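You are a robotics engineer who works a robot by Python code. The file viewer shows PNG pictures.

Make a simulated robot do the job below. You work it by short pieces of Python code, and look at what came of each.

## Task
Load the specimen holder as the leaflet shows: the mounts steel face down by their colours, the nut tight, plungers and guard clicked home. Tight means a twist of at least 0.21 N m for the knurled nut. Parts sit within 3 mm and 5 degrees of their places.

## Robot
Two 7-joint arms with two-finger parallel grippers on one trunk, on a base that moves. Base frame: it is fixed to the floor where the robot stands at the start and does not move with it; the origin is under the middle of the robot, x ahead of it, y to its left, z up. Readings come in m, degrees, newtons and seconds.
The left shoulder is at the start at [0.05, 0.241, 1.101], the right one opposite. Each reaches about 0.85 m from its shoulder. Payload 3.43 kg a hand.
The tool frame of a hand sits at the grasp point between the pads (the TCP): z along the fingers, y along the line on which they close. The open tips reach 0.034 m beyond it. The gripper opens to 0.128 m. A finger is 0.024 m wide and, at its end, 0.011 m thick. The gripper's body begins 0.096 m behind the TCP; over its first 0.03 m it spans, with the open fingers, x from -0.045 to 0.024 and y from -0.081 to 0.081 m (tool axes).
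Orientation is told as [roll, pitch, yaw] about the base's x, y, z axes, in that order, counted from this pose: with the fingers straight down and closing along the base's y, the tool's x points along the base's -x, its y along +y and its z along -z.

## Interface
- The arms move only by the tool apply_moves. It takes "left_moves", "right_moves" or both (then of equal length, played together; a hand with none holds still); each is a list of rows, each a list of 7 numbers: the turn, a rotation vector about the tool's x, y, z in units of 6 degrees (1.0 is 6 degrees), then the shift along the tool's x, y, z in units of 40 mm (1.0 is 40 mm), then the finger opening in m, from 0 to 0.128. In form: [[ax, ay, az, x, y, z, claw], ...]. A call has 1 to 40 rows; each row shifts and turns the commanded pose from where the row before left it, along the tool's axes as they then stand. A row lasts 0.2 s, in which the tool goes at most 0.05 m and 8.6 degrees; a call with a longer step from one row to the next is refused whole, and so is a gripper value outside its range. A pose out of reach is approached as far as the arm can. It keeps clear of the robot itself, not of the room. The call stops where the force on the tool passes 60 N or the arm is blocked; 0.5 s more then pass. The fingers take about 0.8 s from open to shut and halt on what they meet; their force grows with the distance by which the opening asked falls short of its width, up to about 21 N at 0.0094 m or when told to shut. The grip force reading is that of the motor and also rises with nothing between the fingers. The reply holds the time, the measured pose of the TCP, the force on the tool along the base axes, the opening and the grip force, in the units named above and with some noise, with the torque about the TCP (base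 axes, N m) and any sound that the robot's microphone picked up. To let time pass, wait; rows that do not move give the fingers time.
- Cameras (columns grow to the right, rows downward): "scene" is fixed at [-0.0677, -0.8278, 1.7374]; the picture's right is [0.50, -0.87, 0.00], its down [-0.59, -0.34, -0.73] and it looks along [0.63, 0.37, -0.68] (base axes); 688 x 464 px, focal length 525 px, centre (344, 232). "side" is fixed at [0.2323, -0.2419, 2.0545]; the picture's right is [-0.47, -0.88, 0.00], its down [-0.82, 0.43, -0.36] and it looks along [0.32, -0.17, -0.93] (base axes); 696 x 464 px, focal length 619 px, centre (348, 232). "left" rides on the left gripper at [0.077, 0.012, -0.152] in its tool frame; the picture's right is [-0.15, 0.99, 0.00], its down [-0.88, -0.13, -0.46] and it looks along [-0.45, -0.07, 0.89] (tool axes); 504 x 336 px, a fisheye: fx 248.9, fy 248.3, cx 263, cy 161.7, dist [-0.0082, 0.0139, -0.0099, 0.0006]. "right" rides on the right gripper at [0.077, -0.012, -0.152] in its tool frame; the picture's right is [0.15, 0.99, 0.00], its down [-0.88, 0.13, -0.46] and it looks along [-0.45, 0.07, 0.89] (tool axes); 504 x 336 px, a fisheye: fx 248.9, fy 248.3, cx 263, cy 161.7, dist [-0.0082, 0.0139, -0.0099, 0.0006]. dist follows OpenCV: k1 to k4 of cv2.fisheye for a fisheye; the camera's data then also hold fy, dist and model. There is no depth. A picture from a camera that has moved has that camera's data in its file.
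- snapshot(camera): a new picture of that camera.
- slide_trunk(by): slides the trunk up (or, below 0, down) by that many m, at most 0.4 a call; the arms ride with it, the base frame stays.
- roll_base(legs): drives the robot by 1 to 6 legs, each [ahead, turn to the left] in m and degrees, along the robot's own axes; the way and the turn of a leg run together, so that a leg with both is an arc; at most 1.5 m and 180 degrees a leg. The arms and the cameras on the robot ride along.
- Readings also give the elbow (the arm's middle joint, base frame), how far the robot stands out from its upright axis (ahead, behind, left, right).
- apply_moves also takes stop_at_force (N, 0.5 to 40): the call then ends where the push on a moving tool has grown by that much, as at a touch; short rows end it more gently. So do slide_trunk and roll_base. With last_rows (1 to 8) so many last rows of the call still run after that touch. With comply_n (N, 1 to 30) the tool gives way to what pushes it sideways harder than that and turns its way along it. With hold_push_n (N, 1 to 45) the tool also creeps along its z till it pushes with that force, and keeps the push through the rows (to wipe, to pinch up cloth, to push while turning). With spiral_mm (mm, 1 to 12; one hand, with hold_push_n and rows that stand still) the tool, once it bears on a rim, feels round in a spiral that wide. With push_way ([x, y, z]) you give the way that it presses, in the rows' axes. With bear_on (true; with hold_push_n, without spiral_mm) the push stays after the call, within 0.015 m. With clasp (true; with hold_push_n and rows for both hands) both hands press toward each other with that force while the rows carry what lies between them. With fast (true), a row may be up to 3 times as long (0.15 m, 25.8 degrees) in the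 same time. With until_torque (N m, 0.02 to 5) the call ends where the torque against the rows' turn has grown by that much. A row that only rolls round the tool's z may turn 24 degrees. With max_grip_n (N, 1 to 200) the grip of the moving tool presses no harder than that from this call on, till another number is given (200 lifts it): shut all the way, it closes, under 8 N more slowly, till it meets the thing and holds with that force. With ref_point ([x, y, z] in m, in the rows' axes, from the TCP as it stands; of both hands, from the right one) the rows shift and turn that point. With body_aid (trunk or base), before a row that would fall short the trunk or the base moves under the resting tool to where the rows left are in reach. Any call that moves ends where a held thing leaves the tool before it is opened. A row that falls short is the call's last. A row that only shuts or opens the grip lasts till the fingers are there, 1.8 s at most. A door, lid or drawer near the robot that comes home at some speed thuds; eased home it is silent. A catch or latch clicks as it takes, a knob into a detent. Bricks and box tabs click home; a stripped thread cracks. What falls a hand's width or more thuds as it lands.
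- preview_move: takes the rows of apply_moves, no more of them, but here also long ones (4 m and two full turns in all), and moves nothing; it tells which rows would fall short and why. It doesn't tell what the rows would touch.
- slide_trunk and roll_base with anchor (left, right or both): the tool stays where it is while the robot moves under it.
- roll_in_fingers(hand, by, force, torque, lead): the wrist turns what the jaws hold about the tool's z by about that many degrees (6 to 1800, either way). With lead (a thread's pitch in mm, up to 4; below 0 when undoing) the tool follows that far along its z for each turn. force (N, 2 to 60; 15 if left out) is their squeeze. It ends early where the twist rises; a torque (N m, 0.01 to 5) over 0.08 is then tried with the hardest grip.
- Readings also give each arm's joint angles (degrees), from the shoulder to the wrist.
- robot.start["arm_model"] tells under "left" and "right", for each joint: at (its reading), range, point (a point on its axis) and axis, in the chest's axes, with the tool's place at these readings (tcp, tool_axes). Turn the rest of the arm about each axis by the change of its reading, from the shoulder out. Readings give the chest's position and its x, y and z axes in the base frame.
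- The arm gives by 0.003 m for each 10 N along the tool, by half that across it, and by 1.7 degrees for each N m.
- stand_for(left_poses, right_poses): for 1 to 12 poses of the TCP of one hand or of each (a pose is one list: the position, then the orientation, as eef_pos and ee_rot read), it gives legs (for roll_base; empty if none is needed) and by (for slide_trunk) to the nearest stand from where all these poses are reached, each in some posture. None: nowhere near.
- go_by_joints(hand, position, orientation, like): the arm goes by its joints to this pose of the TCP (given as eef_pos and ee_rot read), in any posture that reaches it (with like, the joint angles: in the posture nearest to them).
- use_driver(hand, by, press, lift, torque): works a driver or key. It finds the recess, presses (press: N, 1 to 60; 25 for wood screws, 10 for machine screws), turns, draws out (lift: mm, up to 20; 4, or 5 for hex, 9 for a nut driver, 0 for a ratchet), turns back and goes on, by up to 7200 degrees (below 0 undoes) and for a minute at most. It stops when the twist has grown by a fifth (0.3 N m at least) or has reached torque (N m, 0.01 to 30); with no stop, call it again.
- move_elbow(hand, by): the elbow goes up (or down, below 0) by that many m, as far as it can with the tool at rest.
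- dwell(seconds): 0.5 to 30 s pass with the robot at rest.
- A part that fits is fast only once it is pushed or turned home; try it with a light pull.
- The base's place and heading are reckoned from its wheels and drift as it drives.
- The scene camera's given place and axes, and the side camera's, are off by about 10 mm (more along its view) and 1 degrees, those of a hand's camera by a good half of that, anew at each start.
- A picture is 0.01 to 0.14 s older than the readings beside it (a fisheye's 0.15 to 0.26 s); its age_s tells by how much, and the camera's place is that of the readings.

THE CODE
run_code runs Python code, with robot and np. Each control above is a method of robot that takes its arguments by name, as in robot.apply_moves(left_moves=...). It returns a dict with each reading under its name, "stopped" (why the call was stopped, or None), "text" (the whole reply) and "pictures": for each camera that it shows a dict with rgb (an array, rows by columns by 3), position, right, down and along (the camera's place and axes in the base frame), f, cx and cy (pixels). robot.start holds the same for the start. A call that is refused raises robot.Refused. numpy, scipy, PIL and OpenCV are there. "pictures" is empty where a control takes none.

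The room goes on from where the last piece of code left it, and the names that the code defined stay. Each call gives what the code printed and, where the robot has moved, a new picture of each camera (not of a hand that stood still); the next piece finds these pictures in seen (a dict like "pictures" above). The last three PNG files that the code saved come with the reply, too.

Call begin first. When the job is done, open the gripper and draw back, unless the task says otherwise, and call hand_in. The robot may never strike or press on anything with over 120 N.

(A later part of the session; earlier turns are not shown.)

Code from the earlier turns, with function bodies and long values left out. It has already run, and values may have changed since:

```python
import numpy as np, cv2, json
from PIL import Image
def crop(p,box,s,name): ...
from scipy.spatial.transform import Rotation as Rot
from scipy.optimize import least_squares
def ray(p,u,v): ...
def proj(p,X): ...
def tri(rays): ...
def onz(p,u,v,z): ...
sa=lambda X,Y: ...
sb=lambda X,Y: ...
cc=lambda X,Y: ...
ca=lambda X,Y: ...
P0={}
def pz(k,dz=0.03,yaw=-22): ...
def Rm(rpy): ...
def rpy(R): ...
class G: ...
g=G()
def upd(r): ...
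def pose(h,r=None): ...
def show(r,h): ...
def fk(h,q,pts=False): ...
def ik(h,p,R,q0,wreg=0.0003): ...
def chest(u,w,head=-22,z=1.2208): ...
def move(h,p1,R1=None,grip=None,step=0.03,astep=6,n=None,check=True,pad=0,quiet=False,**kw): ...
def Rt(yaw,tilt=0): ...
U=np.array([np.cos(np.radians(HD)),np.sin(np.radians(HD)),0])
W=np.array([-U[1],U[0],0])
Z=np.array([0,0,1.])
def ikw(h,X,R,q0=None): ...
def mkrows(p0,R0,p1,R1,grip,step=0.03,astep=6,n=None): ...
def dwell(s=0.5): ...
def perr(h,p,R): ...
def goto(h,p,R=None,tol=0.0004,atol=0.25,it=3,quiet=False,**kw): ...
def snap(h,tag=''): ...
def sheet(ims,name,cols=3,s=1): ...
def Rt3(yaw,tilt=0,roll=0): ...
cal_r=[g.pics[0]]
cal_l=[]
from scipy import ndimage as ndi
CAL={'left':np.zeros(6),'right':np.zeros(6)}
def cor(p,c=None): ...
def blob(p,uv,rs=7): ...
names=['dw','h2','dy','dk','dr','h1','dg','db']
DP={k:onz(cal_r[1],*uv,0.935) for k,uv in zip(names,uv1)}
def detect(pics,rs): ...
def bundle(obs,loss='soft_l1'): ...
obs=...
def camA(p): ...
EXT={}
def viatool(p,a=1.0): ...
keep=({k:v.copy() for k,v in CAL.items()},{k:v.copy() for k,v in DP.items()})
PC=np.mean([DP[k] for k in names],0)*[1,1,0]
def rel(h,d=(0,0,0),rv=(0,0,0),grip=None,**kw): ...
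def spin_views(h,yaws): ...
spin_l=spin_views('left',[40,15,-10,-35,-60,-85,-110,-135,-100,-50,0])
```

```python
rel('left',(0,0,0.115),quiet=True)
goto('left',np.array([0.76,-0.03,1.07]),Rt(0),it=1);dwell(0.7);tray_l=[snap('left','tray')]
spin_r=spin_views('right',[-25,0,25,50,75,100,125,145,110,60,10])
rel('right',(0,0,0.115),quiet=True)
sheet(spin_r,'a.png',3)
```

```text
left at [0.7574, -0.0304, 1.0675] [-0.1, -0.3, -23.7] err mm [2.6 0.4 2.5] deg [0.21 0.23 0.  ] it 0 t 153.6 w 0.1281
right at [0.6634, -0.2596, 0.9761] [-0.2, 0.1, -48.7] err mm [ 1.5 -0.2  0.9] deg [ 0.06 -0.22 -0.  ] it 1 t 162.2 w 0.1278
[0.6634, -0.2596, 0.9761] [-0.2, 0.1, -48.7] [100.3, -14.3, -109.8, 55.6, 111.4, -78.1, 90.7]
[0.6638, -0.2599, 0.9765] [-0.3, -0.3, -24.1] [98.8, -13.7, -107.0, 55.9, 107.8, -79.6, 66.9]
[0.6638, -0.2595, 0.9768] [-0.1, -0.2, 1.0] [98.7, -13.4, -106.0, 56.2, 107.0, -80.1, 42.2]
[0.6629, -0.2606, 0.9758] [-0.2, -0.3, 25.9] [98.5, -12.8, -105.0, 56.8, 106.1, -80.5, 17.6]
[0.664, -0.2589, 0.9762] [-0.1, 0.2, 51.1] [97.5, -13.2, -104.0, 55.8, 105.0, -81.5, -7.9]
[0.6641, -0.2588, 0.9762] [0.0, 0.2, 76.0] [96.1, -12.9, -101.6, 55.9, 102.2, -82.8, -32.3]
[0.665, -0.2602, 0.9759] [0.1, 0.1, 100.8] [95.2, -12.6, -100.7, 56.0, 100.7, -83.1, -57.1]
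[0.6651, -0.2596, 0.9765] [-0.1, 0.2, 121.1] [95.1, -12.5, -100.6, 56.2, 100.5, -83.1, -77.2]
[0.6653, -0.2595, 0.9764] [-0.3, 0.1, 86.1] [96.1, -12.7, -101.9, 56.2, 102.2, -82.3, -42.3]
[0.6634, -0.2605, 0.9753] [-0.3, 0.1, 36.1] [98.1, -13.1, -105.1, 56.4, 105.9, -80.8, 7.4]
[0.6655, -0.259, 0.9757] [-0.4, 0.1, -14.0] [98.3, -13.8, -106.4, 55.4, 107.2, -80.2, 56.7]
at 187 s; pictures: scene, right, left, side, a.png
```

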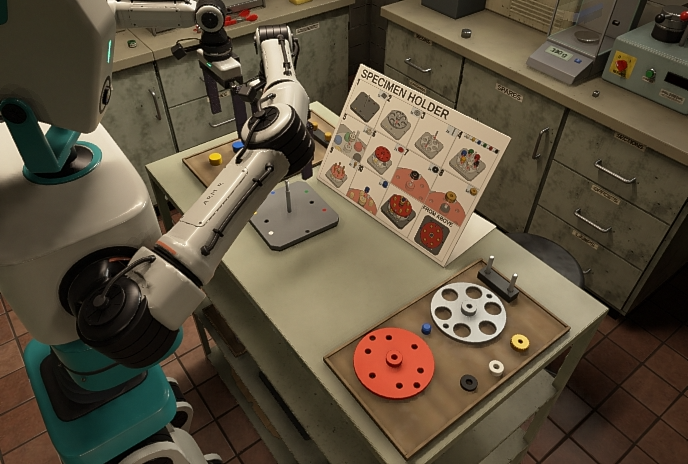

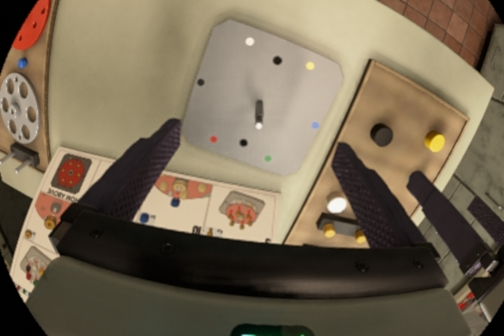

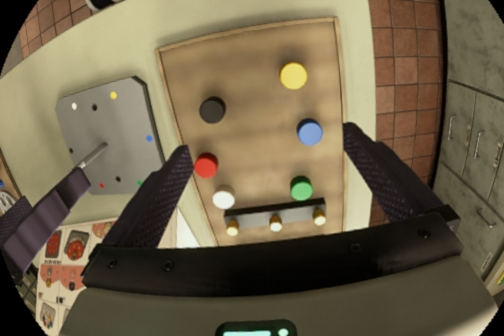

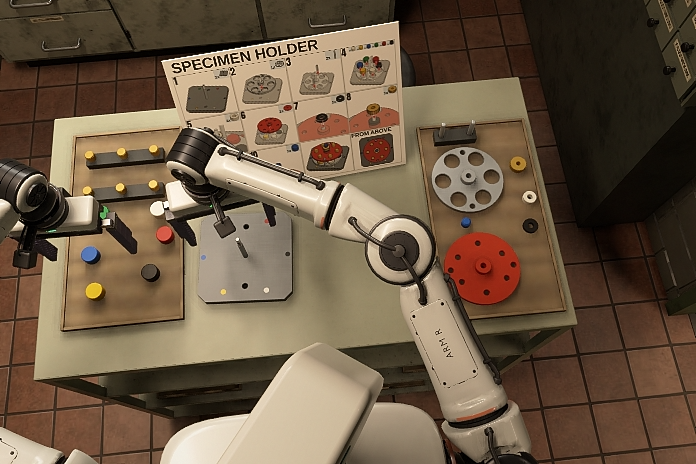

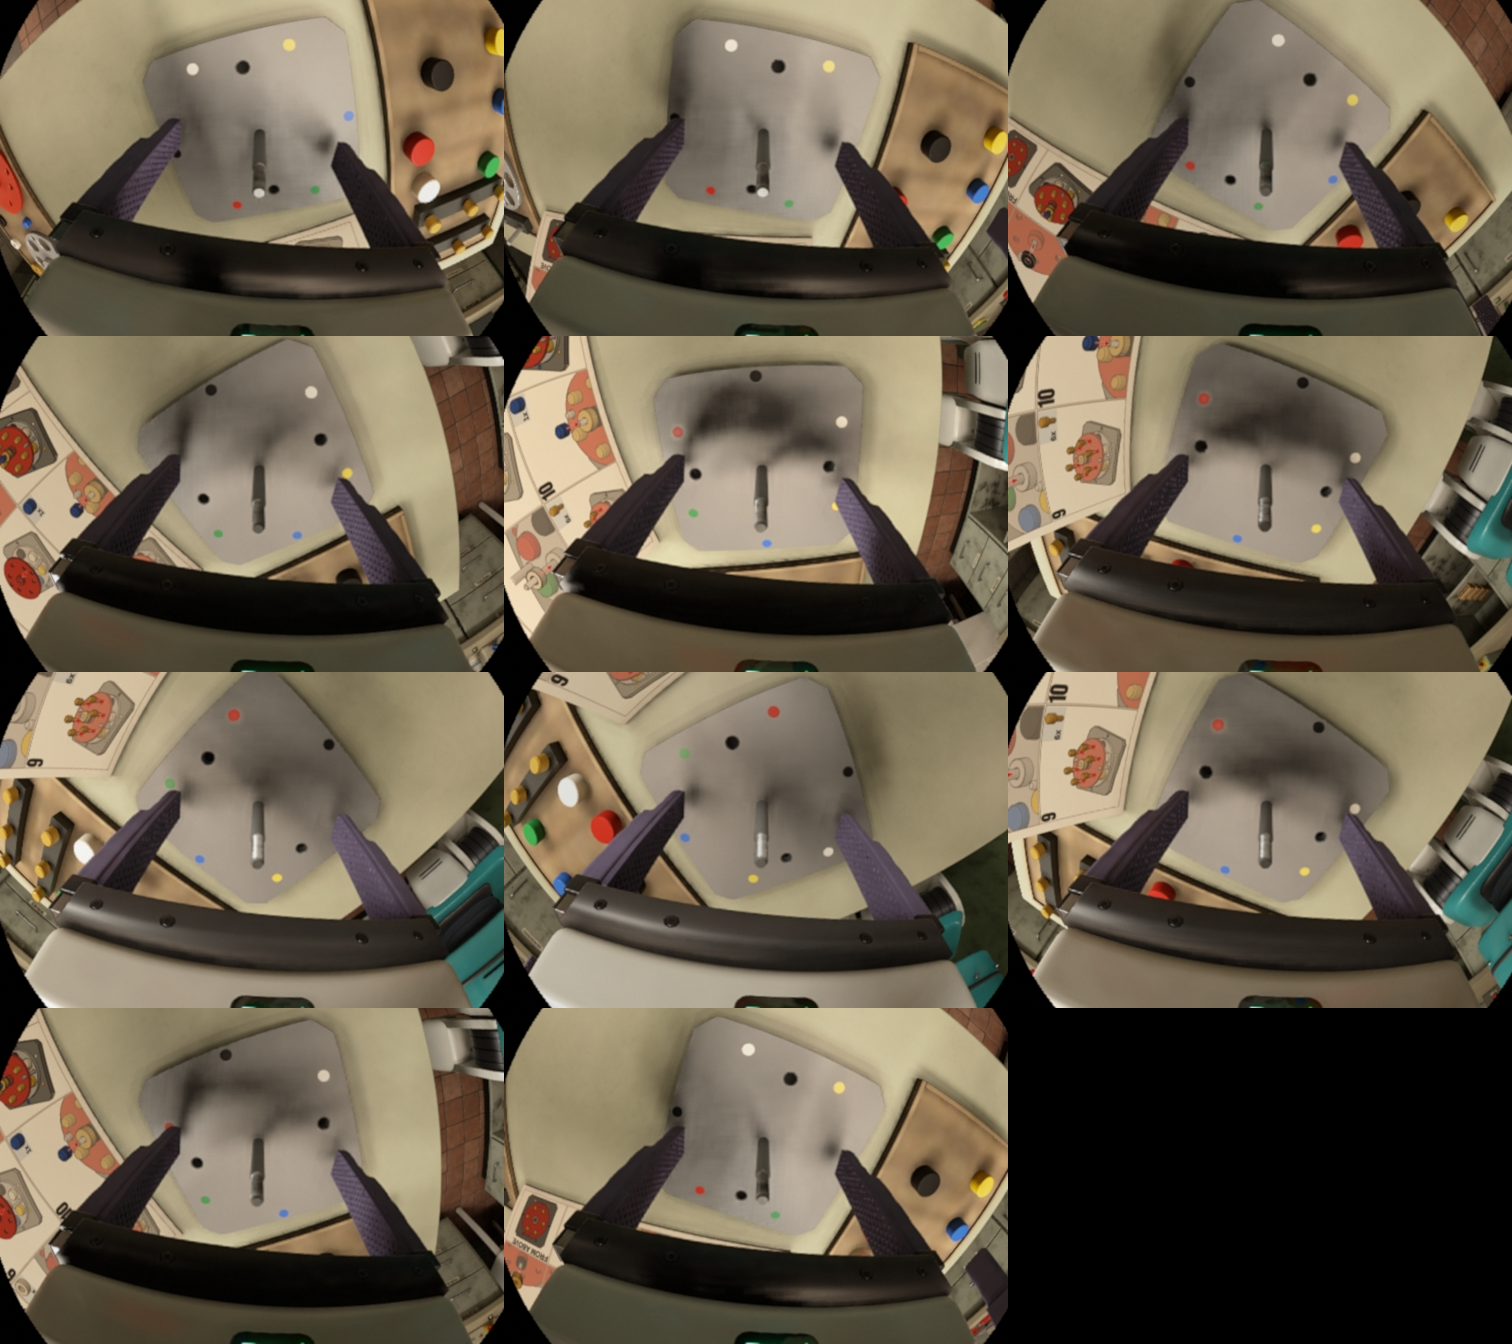

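```python
for h in ('left','right'):
    ps=[p for p in g.pics if p['cam']==h and p['tag']!='']
    t=np.mean([p['tR'].T@(p['position']-p['tp']) for p in ps],0)
    R=Rot.from_matrix([p['tR'].T@camA(p) for p in ps]).mean().as_matrix();EXT[h]=(t,R);print(h,t.round(4))
TE={h:(EXT[h][0]+EXT[h][1]@CAL[h][:3],EXT[h][1]@Rot.from_rotvec(CAL[h][3:]).as_matrix()) for h in EXT}  # true extrinsic
def tcp_est(p):
    t,R=EXT[p['cam']];R2=camA(p)@R.T
    Rr=Rot.from_matrix([p['tR'],R2]).mean().as_matrix()
    return 0.55*p['tp']+0.45*(p['position']-Rr@t),Rr
def camof(p,T=None,E=None):
    tp,tR=T or p.get('T') or tcp_est(p);t,R=E or TE[p['cam']]
    q={k:p[k] for k in('rgb','f','fy','cx','cy','dist','model')};q['position']=tp+tR@t;q['right'],q['down'],q['along']=(tR@R).T;return q
def rays(p,uv):
    uv=np.atleast_2d(uv);x=(uv[:,0]-p['cx'])/p['f'];y=(uv[:,1]-p['cy'])/p.get('fy',p['f'])
    if p.get('model')=='fisheye':
        td=np.hypot(x,y);k=p['dist'];t=td.copy()
        for i in range(8): t=td/(1+k[0]*t**2+k[1]*t**4+k[2]*t**6+k[3]*t**8)
        s=np.sin(t)/np.maximum(td,1e-9);d=np.outer(x*s,p['right'])+np.outer(y*s,p['down'])+np.outer(np.cos(t),p['along'])
    else: d=np.outer(x,p['right'])+np.outer(y,p['down'])+p['along']
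    return d/np.linalg.norm(d,axis=1)[:,None]
def back(q,uv,z):
    d=rays(q,uv);return q['position']+d*((z-q['position'][2])/d[:,2])[:,None]
def circ(c,r,n=32,a=None):
    a=np.linspace(0,2*np.pi,n,endpoint=False) if a is None else np.asarray(a)
    return np.asarray(c)+r*np.c_[np.cos(a),np.sin(a),0*a]
def samp(im,uv):
    return np.stack([ndi.map_coordinates(im[...,c],[uv[...,1],uv[...,0]],order=1,mode='nearest') for c in range(im.shape[2])],-1)
def edges(q,c,r,n=32,S=3.0,a=None,sig=0.6,feat=None):
    im=q['rgb'].astype(float)
    if feat is not None: im=feat(im)[...,None]
    im=ndi.gaussian_filter(im,(sig,sig,0))
    a=np.linspace(0,2*np.pi,n,endpoint=False) if a is None else np.asarray(a)
    P=proj(q,circ(c,r,a=a));T=proj(q,circ(c,r,a=a+0.01))-proj(q,circ(c,r,a=a-0.01));T/=np.linalg.norm(T,axis=1)[:,None]
    N=np.c_[T[:,1],-T[:,0]];O=proj(q,circ(c,r*1.01,a=a))-P;N*=np.sign((N*O).sum(1))[:,None]
    s=np.arange(-S,S+0.01,0.2);pts=P[:,None]+s[None,:,None]*N[:,None]
    D=samp(im,pts+0.6*N[:,None])-samp(im,pts-0.6*N[:,None])
    G=np.linalg.norm(D,axis=-1) if feat is None else np.maximum(-D[...,0],0)
    k=G.argmax(1);m=G.max(1);E=[]
    for i in range(len(P)):
        w=np.clip(G[i]-0.75*m[i],0,None)*(np.abs(s-s[k[i]])<1.6);E.append(P[i]+N[i]*((w*s).sum()/max(w.sum(),1e-9)))
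    ok=(k>0)&(k<len(s)-1)&(P[:,0]>2)&(P[:,0]<im.shape[1]-3)&(P[:,1]>2)&(P[:,1]<im.shape[0]-3)
    return np.array(E),m*ok
def fitc(q,c,r,n=32,Ss=(4,2.5,1.6),fixr=False,a=None,thr=5,feat=None):
    c=np.array(c,float);rms=9;ok=np.zeros(n,bool)
    for S in Ss:
        E,m=edges(q,c,r,n,S,a,feat=feat);ok=m>thr
        if ok.sum()<6: return c,r,9,0
        X=back(q,E[ok],c[2])[:,:2]*1000
        f=lambda x:np.linalg.norm(X-x[:2],axis=1)-(r*1000 if fixr else x[2])
        s=least_squares(f,np.r_[c[:2],r]*1000,loss='cauchy',f_scale=0.2)
        c[:2]=s.x[:2]/1000
        if not fixr: r=s.x[2]/1000
        rms=np.sqrt(np.mean(s.fun**2))
    return c,r,rms,ok.mean()
calp=cal_r+cal_l+spin_l+spin_r
obs=[];rad={k:[] for k in names}
for p in calp:
    q=camof(p)
    for k in names:
        c,r,rms,fr=fitc(q,DP[k],0.0045 if k[0]=='h' else 0.004)
        if rms<0.3 and fr>0.95 and 0.0033<r<0.0052: obs.append((p,k,proj(q,c)));rad[k].append(r)
print(len(obs),{k:(len(v),round(np.median(v)*1000,2)) for k,v in rad.items()})
ANG={'h1':0,'h2':180,'dg':30,'db':90,'dy':150,'dw':210,'dk':270,'dr':330}
def plate(x):
    return {k:np.array([x[0]+(x[5] if k[0]=='h' else x[4])*np.cos(x[3]+np.radians(a)),x[1]+(x[5] if k[0]=='h' else x[4])*np.sin(x[3]+np.radians(a)),x[2]+(0 if k[0]=='h' else x[6])]) for k,a in ANG.items()}
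PL=np.array([0.665,-0.26,0.9208,np.radians(-26.8),0.082,0.061,0.0005])
def prior_res(p,tp,tR):
    t,R=EXT[p['cam']]
    return np.r_[(tp-p['tp'])/0.0005,(tp+tR@t-p['position'])/0.0005,Rot.from_matrix(tR@p['tR'].T).as_rotvec()/0.001,Rot.from_matrix(tR@R@camA(p).T).as_rotvec()/0.001]
def pert(T,x): return T[0]+x[:3],Rot.from_rotvec(x[3:6]).as_matrix()@T[1]
from scipy.sparse import lil_matrix
T0=[tcp_est(p) for p in calp];ob={p['i']:[(k,b) for pp,k,b in obs if pp['i']==p['i']] for p in calp}
def fb(x):
    E={'left':pert(TE['left'],x[:6]),'right':pert(TE['right'],x[6:12])};M=plate(x[12:19]);o=[]
    for j,p in enumerate(calp):
        T=pert(T0[j],x[19+6*j:25+6*j]);q=camof(p,T,E[p['cam']])
        o.append(np.r_[((proj(q,[M[k] for k,b in ob[p['i']]])-[b for k,b in ob[p['i']]])/0.12).ravel(),prior_res(p,*T)])
    return o
x0=np.r_[np.zeros(12),PL,np.zeros(6*len(calp))];o=fb(x0);sp=lil_matrix((sum(map(len,o)),len(x0)));i0=0
for j,oo in enumerate(o): sp[i0:i0+len(oo),:19]=1;sp[i0:i0+len(oo),19+6*j:25+6*j]=1;i0+=len(oo)
from scipy.optimize._numdiff import approx_derivative
F_=lambda x:np.concatenate(fb(x));x=x0.copy()
for it in range(5):
    J=approx_derivative(F_,x,sparsity=sp.tocsr(),abs_step=1e-6).toarray();r_=F_(x);w=1/np.sqrt(1+(r_/3)**2)
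    x-=np.linalg.lstsq(J*w[:,None],r_*w,rcond=None)[0]
o=fb(x);sd=np.sqrt(np.diag(np.linalg.inv(J.T@J)))
print('px rms',np.sqrt(np.mean(np.concatenate([a[:-12] for a in o])**2))*0.12,'prior',np.sqrt(np.mean(np.array([a[-12:] for a in o])**2,0)).round(2))
print(x[:12].round(4),sd[:19].round(5));print(x[12:19],np.degrees(x[15]))
TE={'left':pert(TE['left'],x[:6]),'right':pert(TE['right'],x[6:12])};PL=x[12:19];PM=plate(PL)
for j,p in enumerate(calp): p['T']=pert(T0[j],x[19+6*j:25+6*j])
for p in spin_l+spin_r: print(p['cam'],p['T'][0].round(4),rpy(p['T'][1]).round(2))
print(TE)
```

```text
left [ 0.0772  0.0115 -0.1518]
right [ 0.0775 -0.0114 -0.153 ]
267 {'dw': (39, np.float64(5.09)), 'h2': (16, np.float64(5.13)), 'dy': (40, np.float64(5.02)), 'dk': (38, np.float64(4.52)), 'dr': (38, np.float64(4.44)), 'h1': (20, np.float64(4.98)), 'dg': (38, np.float64(4.51)), 'db': (38, np.float64(4.57))}
px rms 0.06289787612393265 prior [1.14 0.96 1.09 1.08 1.16 0.88 0.71 0.89 0.81 0.7  0.67 0.66]
[ 0.0014 -0.0007  0.0009 -0.0021 -0.0034 -0.0037  0.0004 -0.0049  0.0016
 -0.0125 -0.0036 -0.0074] [2.00e-04 2.60e-04 4.90e-04 6.50e-04 5.80e-04 2.03e-03 1.90e-04 2.60e-04
 4.90e-04 6.40e-04 5.70e-04 2.03e-03 8.00e-05 8.00e-05 4.60e-04 2.03e-03
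 8.00e-05 7.00e-05 9.00e-05]
[ 6.65290608e-01 -2.59690761e-01  9.20732421e-01 -4.63740941e-01
  8.20079884e-02  6.09089629e-02  6.28713713e-04] -26.570398708100903
left [ 0.6652 -0.2595  0.9769] [-0.09 -0.39 16.34]
left [ 0.6651 -0.2599  0.9763] [ 0.21 -0.27 -8.54]
left [ 0.6648 -0.2606  0.9773] [  0.11  -0.26 -33.77]
left [ 0.6653 -0.2602  0.9768] [  0.08  -0.15 -58.61]
left [ 0.6655 -0.2605  0.9767] [  0.    -0.17 -83.42]
left [ 0.665  -0.26    0.9768] [-4.0000e-02 -2.5000e-01 -1.0857e+02]
left [ 0.6651 -0.2607  0.9762] [ 9.0000e-02 -2.2000e-01 -1.3349e+02]
left [ 0.6658 -0.2603  0.9769] [ 8.0000e-02 -3.2000e-01 -1.5867e+02]
left [ 0.6653 -0.26    0.9771] [   0.2    -0.28 -123.53]
left [ 0.6656 -0.2606  0.9765] [  0.21  -0.23 -73.72]
left [ 0.6648 -0.2604  0.9765] [  0.32  -0.38 -23.69]
right [ 0.6644 -0.2596  0.976 ] [ -0.29   0.11 -48.69]
right [ 0.6645 -0.2598  0.9763] [ -0.26  -0.27 -24.08]
right [ 0.6647 -0.2595  0.9767] [-0.23 -0.21  0.98]
right [ 0.6642 -0.2605  0.9768] [-0.23 -0.24 25.91]
right [ 0.6643 -0.2594  0.976 ] [-0.11  0.2  51.17]
right [ 0.6643 -0.2595  0.9761] [-4.000e-02  1.700e-01  7.598e+01]
right [ 0.6648 -0.2604  0.9759] [-1.0000e-02  1.7000e-01  1.0086e+02]
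right [ 0.6644 -0.2601  0.976 ] [-1.0000e-01  1.6000e-01  1.2115e+02]
right [ 0.6646 -0.2599  0.9758] [-0.27  0.12 86.  ]
right [ 0.6636 -0.2603  0.9755] [-0.29  0.11 36.01]
right [ 0.6645 -0.2598  0.9762] [ -0.37   0.07 -13.96]
{'left': (array([ 0.07980947,  0.0102726 , -0.1543114 ]), array([[-0.14705125, -0.88195126, -0.44781458],
       [ 0.98912672, -0.13017246, -0.06843582],
       [ 0.00206393, -0.45300894,  0.89150358]])), 'right': (array([ 0.07811082, -0.01150665, -0.1518665 ]), array([[ 0.15914661, -0.87614837, -0.45501252],
       [ 0.98714874,  0.13446041,  0.08635831],
       [-0.01448152, -0.46290867,  0.88628768]]))}
at 187 s; pictures: none, as the robot has not moved
```

```python
def uw(X): X=np.asarray(X);return np.array([X@U,X@W,X[2]]).round(4)
def XY(u,w,z): return u*U+w*W+z*Z
for k in ('leafBL','leafBR','leafTL','leafTR'): print(k,uw(P0[k]))
print(uw(PC))
lf=[]
for u,w,z,t in ((0.77,-0.03,1.13,35),(0.79,-0.17,1.13,35)):
    goto('right',XY(u,w,z),Rt(-5,t),it=1);lf.append(snap('right','leaf'))
crop(np.ascontiguousarray(lf[0]['rgb'][::-1,::-1]),(60,80,440,336),3.5,'a.png');crop(np.ascontiguousarray(lf[1]['rgb'][::-1,::-1]),(60,80,440,336),3.5,'b.png')
```

```text
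leafBL [0.84   0.1156 0.9304]
leafBR [ 0.896  -0.2895  0.9191]
leafTL [0.9876 0.1383 1.1849]
leafTR [ 1.0463 -0.2718  1.1741]
[0.7133 0.0294 0.    ]
right at [0.6922, -0.3375, 1.1302] [-0.1, -35.2, -28.6] err mm [ 0.8  0.5 -0.2] deg [ 0.17  0.14 -0.04] it 0 t 190.0 w 0.1278
right at [0.6574, -0.4708, 1.1282] [-0.2, -35.1, -28.6] err mm [-2.4 -2.4  1.8] deg [0.19 0.01 0.01] it 0 t 192.2 w 0.1278
at 192 s; pictures: scene, right, side, a.png, b.png
```

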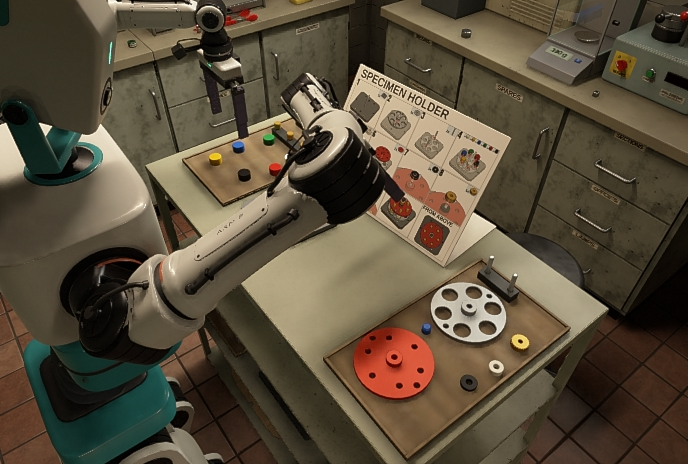

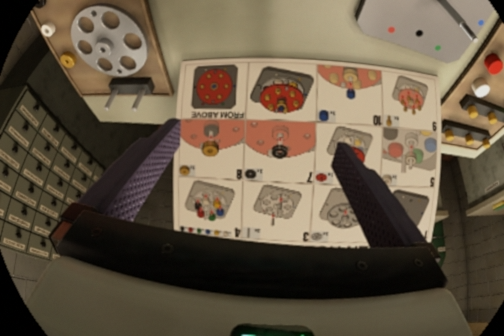

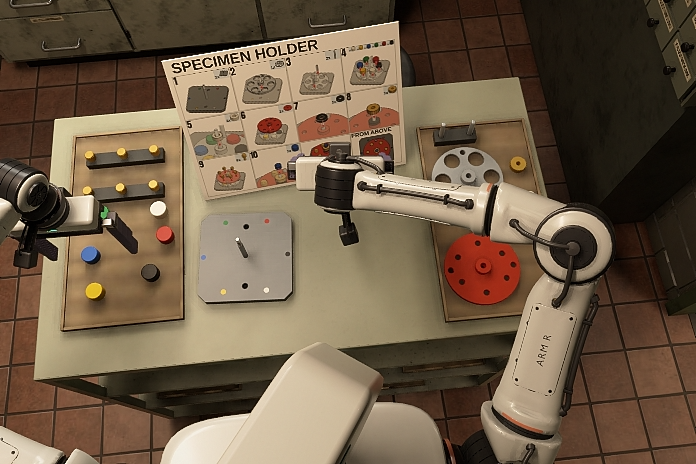

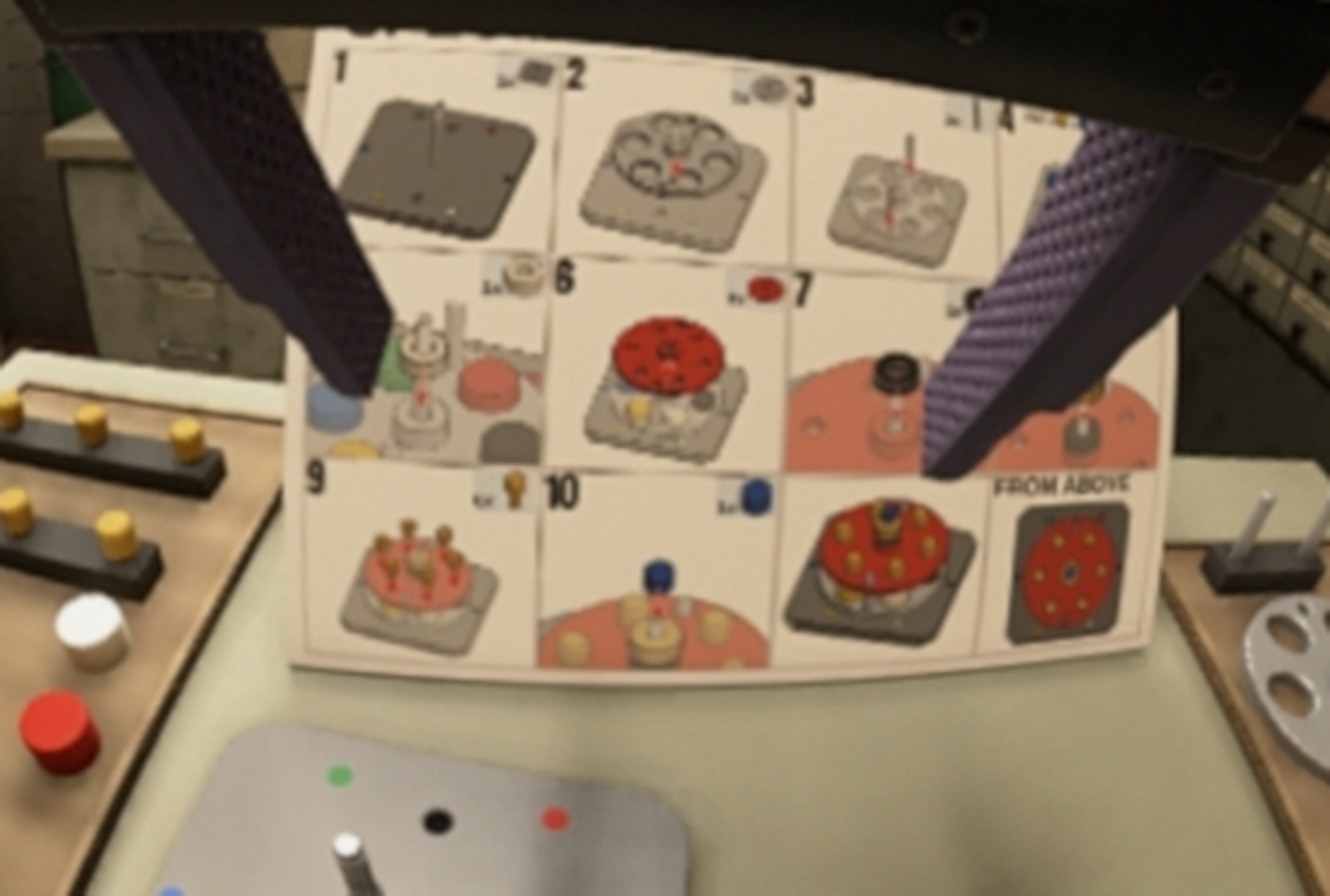

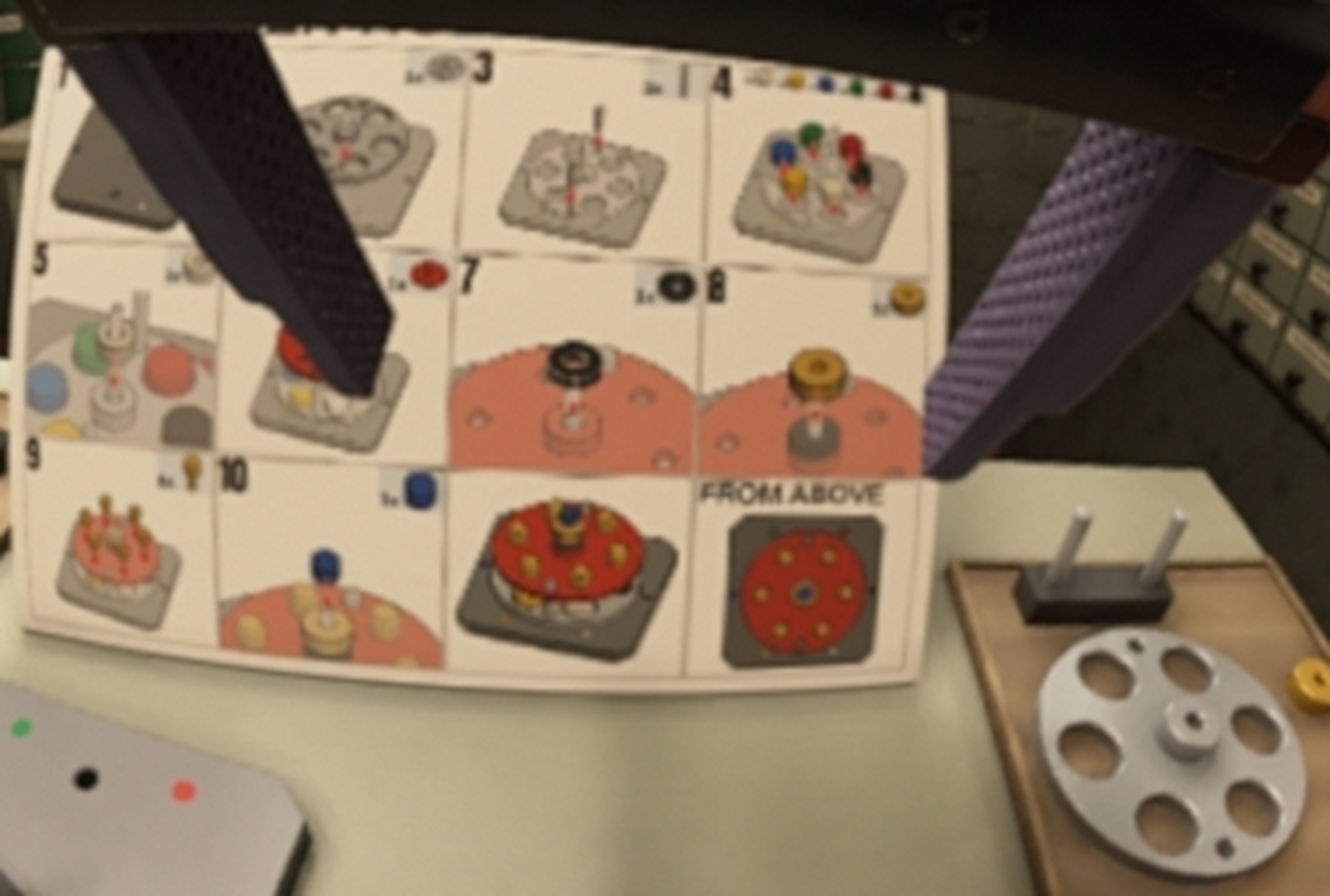

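```python
for k in ('chub','rhub','nut','spacer','washer','guard','pin1','pin2'): print(k,uw(P0[k]))
goto('right',XY(0.76,-0.38,1.08),Rt(0,10),it=1,quiet=True)
tray_r=[]
for u,w,z,y,t in ((0.84,-0.41,1.02,0,10),(0.90,-0.41,1.03,0,25),(0.82,-0.47,1.0,-40,10),(0.80,-0.51,0.99,0,0),(0.74,-0.48,0.99,-60,0),(0.66,-0.41,0.99,-60,0),(0.66,-0.41,0.99,0,0),(0.73,-0.41,0.99,60,0),(0.82,-0.41,1.0,60,0)):
    try:
        goto('right',XY(u,w,z),Rt(y,t),it=1,quiet=True);dwell(0.5);tray_r.append(snap('right','tray'))
    except RuntimeError as e: print(u,w,e)
sheet(tray_r,'a.png',3)
```

```text
chub [ 0.8457 -0.4078  0.9431]
rhub [ 0.6562 -0.4095  0.9414]
nut [ 0.8718 -0.5162  0.9295]
spacer [ 0.7958 -0.526   0.9293]
washer [ 0.7357 -0.5182  0.9259]
guard [ 0.7515 -0.3912  0.9342]
pin1 [ 0.9444 -0.3654  0.9815]
pin2 [ 0.9464 -0.4251  0.9813]
at 223 s; pictures: scene, right, side, a.png
```

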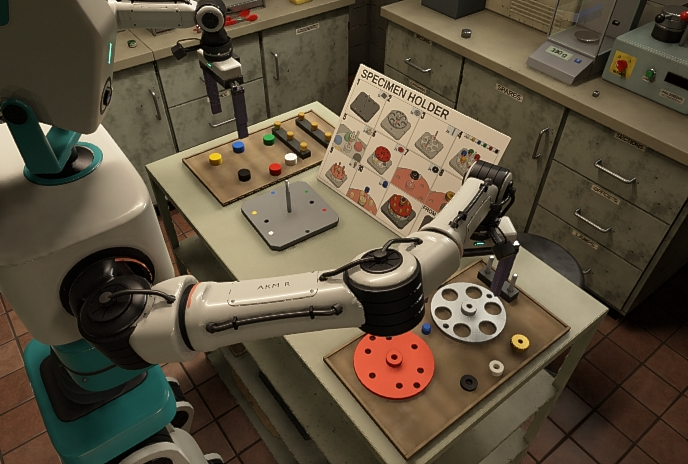

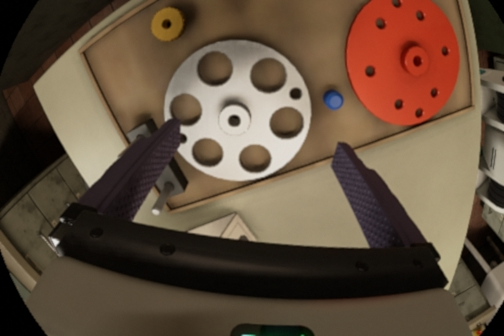

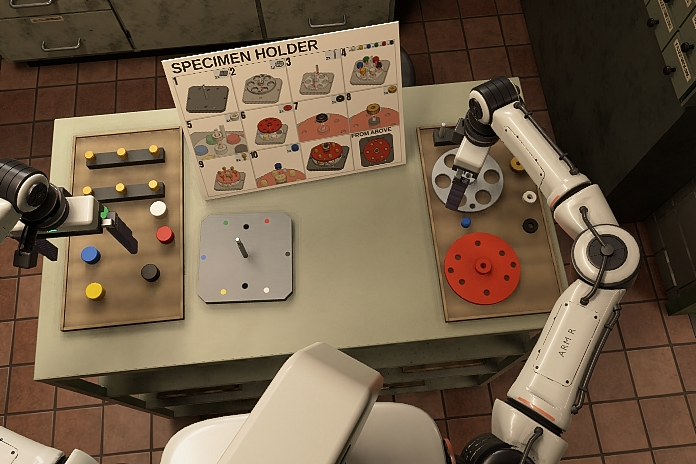

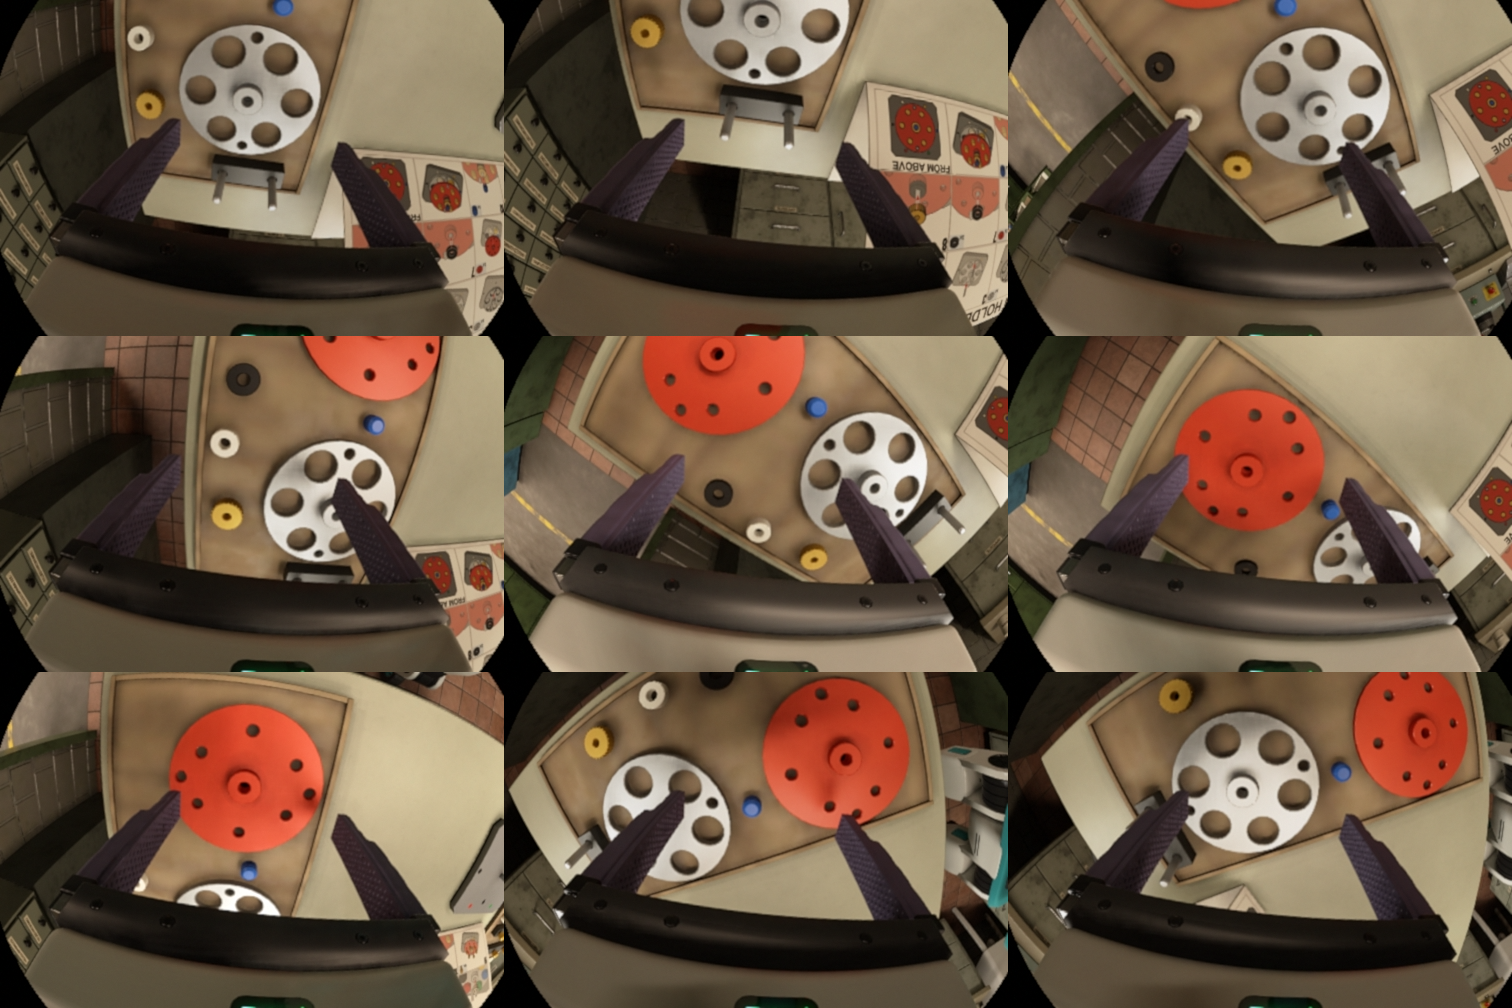

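```python
clk={'chub':{0:(247,101),1:(258,20),2:(312,110),4:(371,152),8:(234,121)},
'ch_near':{0:(257,37),2:(278,48),3:(349,118),4:(325,108)},'ch_far':{0:(242,145),1:(250,73),3:(319,217),4:(395,177)},
'nut':{0:(149,105),1:(142,32),2:(230,167),3:(227,181),4:(310,223),7:(91,71),8:(159,23)},
'spacer':{0:(139,37),3:(225,107),4:(255,196),7:(147,22)},'washer':{2:(151,66),3:(243,43),4:(214,157)},
'guard':{3:(376,90),4:(314,72),5:(324,175),6:(249,201),7:(247,136),8:(334,101)},
'pin1':{0:(272,206),1:(284,145),2:(394,191),8:(156,212)},'pin2':{0:(217,200),1:(222,137),2:(339,214),4:(457,195)},
'rhub':{4:(213,17),5:(239,135),6:(244,116),7:(342,87),8:(417,61)},'rh_l':{5:(281,81),6:(309,122)},'rh_r':{5:(205,174),6:(180,104),4:(177,73)}}
P1={}
for k,v in clk.items():
    X,e=tri([ray(camof(tray_r[i]),*uv) for i,uv in v.items()]);P1[k]=X;print(k,X.round(4),uw(X),np.round(np.array(e)*1000,1))
def zoom(q,X,R=40,s=6,circles=(),pts=()):
    uv=proj(q,X) if len(X)==3 else np.array(X);x0,y0=int(uv[0])-R,int(uv[1])-R
    im=np.array(Image.fromarray(q['rgb']).crop((x0,y0,x0+2*R,y0+2*R)).resize((2*R*s,2*R*s),Image.BICUBIC))
    cols=[(0,255,0),(255,0,255),(0,255,255),(255,255,0),(255,255,255),(0,128,255)]
    for j,cr in enumerate(circles):
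        P=(proj(q,circ(cr[0],cr[1],24 if cr[1]<0.02 else 72))-[x0,y0]+0.5)*s-0.5
        for a in P: cv2.circle(im,(int(round(a[0])),int(round(a[1]))),1,cr[2] if len(cr)>2 else cols[j%6],-1)
    for a in pts:
        a=((proj(q,a) if len(a)==3 else np.array(a))-[x0,y0]+0.5)*s-0.5;cv2.drawMarker(im,(int(round(a[0])),int(round(a[1]))),(0,255,0),cv2.MARKER_CROSS,9,1)
    return im
ims=[zoom(camof(tray_r[i]),P1[k],24,8) for k,i in (('chub',0),('chub',1),('chub',4),('rhub',5),('rhub',8),('nut',1),('nut',4),('spacer',4),('washer',4),('guard',5),('guard',6),('pin1',1))]
sheet(ims,'a.png',4)
crop(tray_r[1],(160,0,360,160),6,'b.png')
```

```text
chub [ 0.5943 -0.7256  0.9375] [ 0.8359 -0.4255  0.9375] [0.8 0.6 0.3 0.6 0.8]
ch_near [ 0.5387 -0.7015  0.9216] [ 0.7753 -0.4258  0.9216] [0.6 0.1 0.6 0.2]
ch_far [ 0.6486 -0.7495  0.9254] [ 0.8952 -0.4256  0.9254] [0.4 0.4 0.4 0.2]
nut [ 0.5753 -0.8383  0.9202] [ 0.8637 -0.5363  0.9202] [2.5 2.2 0.6 2.2 0.1 1.2 5.2]
spacer [ 0.4992 -0.8121  0.9251] [ 0.7835 -0.543   0.9251] [1.1 0.1 0.8 1.2]
washer [ 0.4485 -0.7811  0.917 ] [ 0.7246 -0.535   0.917 ] [0.1 0.1 0.1]
guard [ 0.5165 -0.6716  0.9249] [ 0.7429 -0.4074  0.9249] [0.3 0.6 0.6 0.3 0.6 0.5]
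pin1 [ 0.7014 -0.7271  0.9774] [ 0.9345 -0.3838  0.9774] [1.2 1.  1.  1.1]
pin2 [ 0.5528 -0.7018  1.0974] [ 0.7882 -0.4204  1.0974] [12.9 11.7  2.9 22.5]
rhub [ 0.4219 -0.6483  0.9324] [ 0.6469 -0.424   0.9324] [0.2 0.6 0.2 0.5 0.3]
rh_l [ 0.4464 -0.5925  0.9204] [ 0.6469 -0.3631  0.9204] [0. 0.]
rh_r [ 0.3974 -0.7046  0.9194] [ 0.6471 -0.4854  0.9194] [0.1 0.7 0.8]
at 223 s; pictures: a.png, b.png
```

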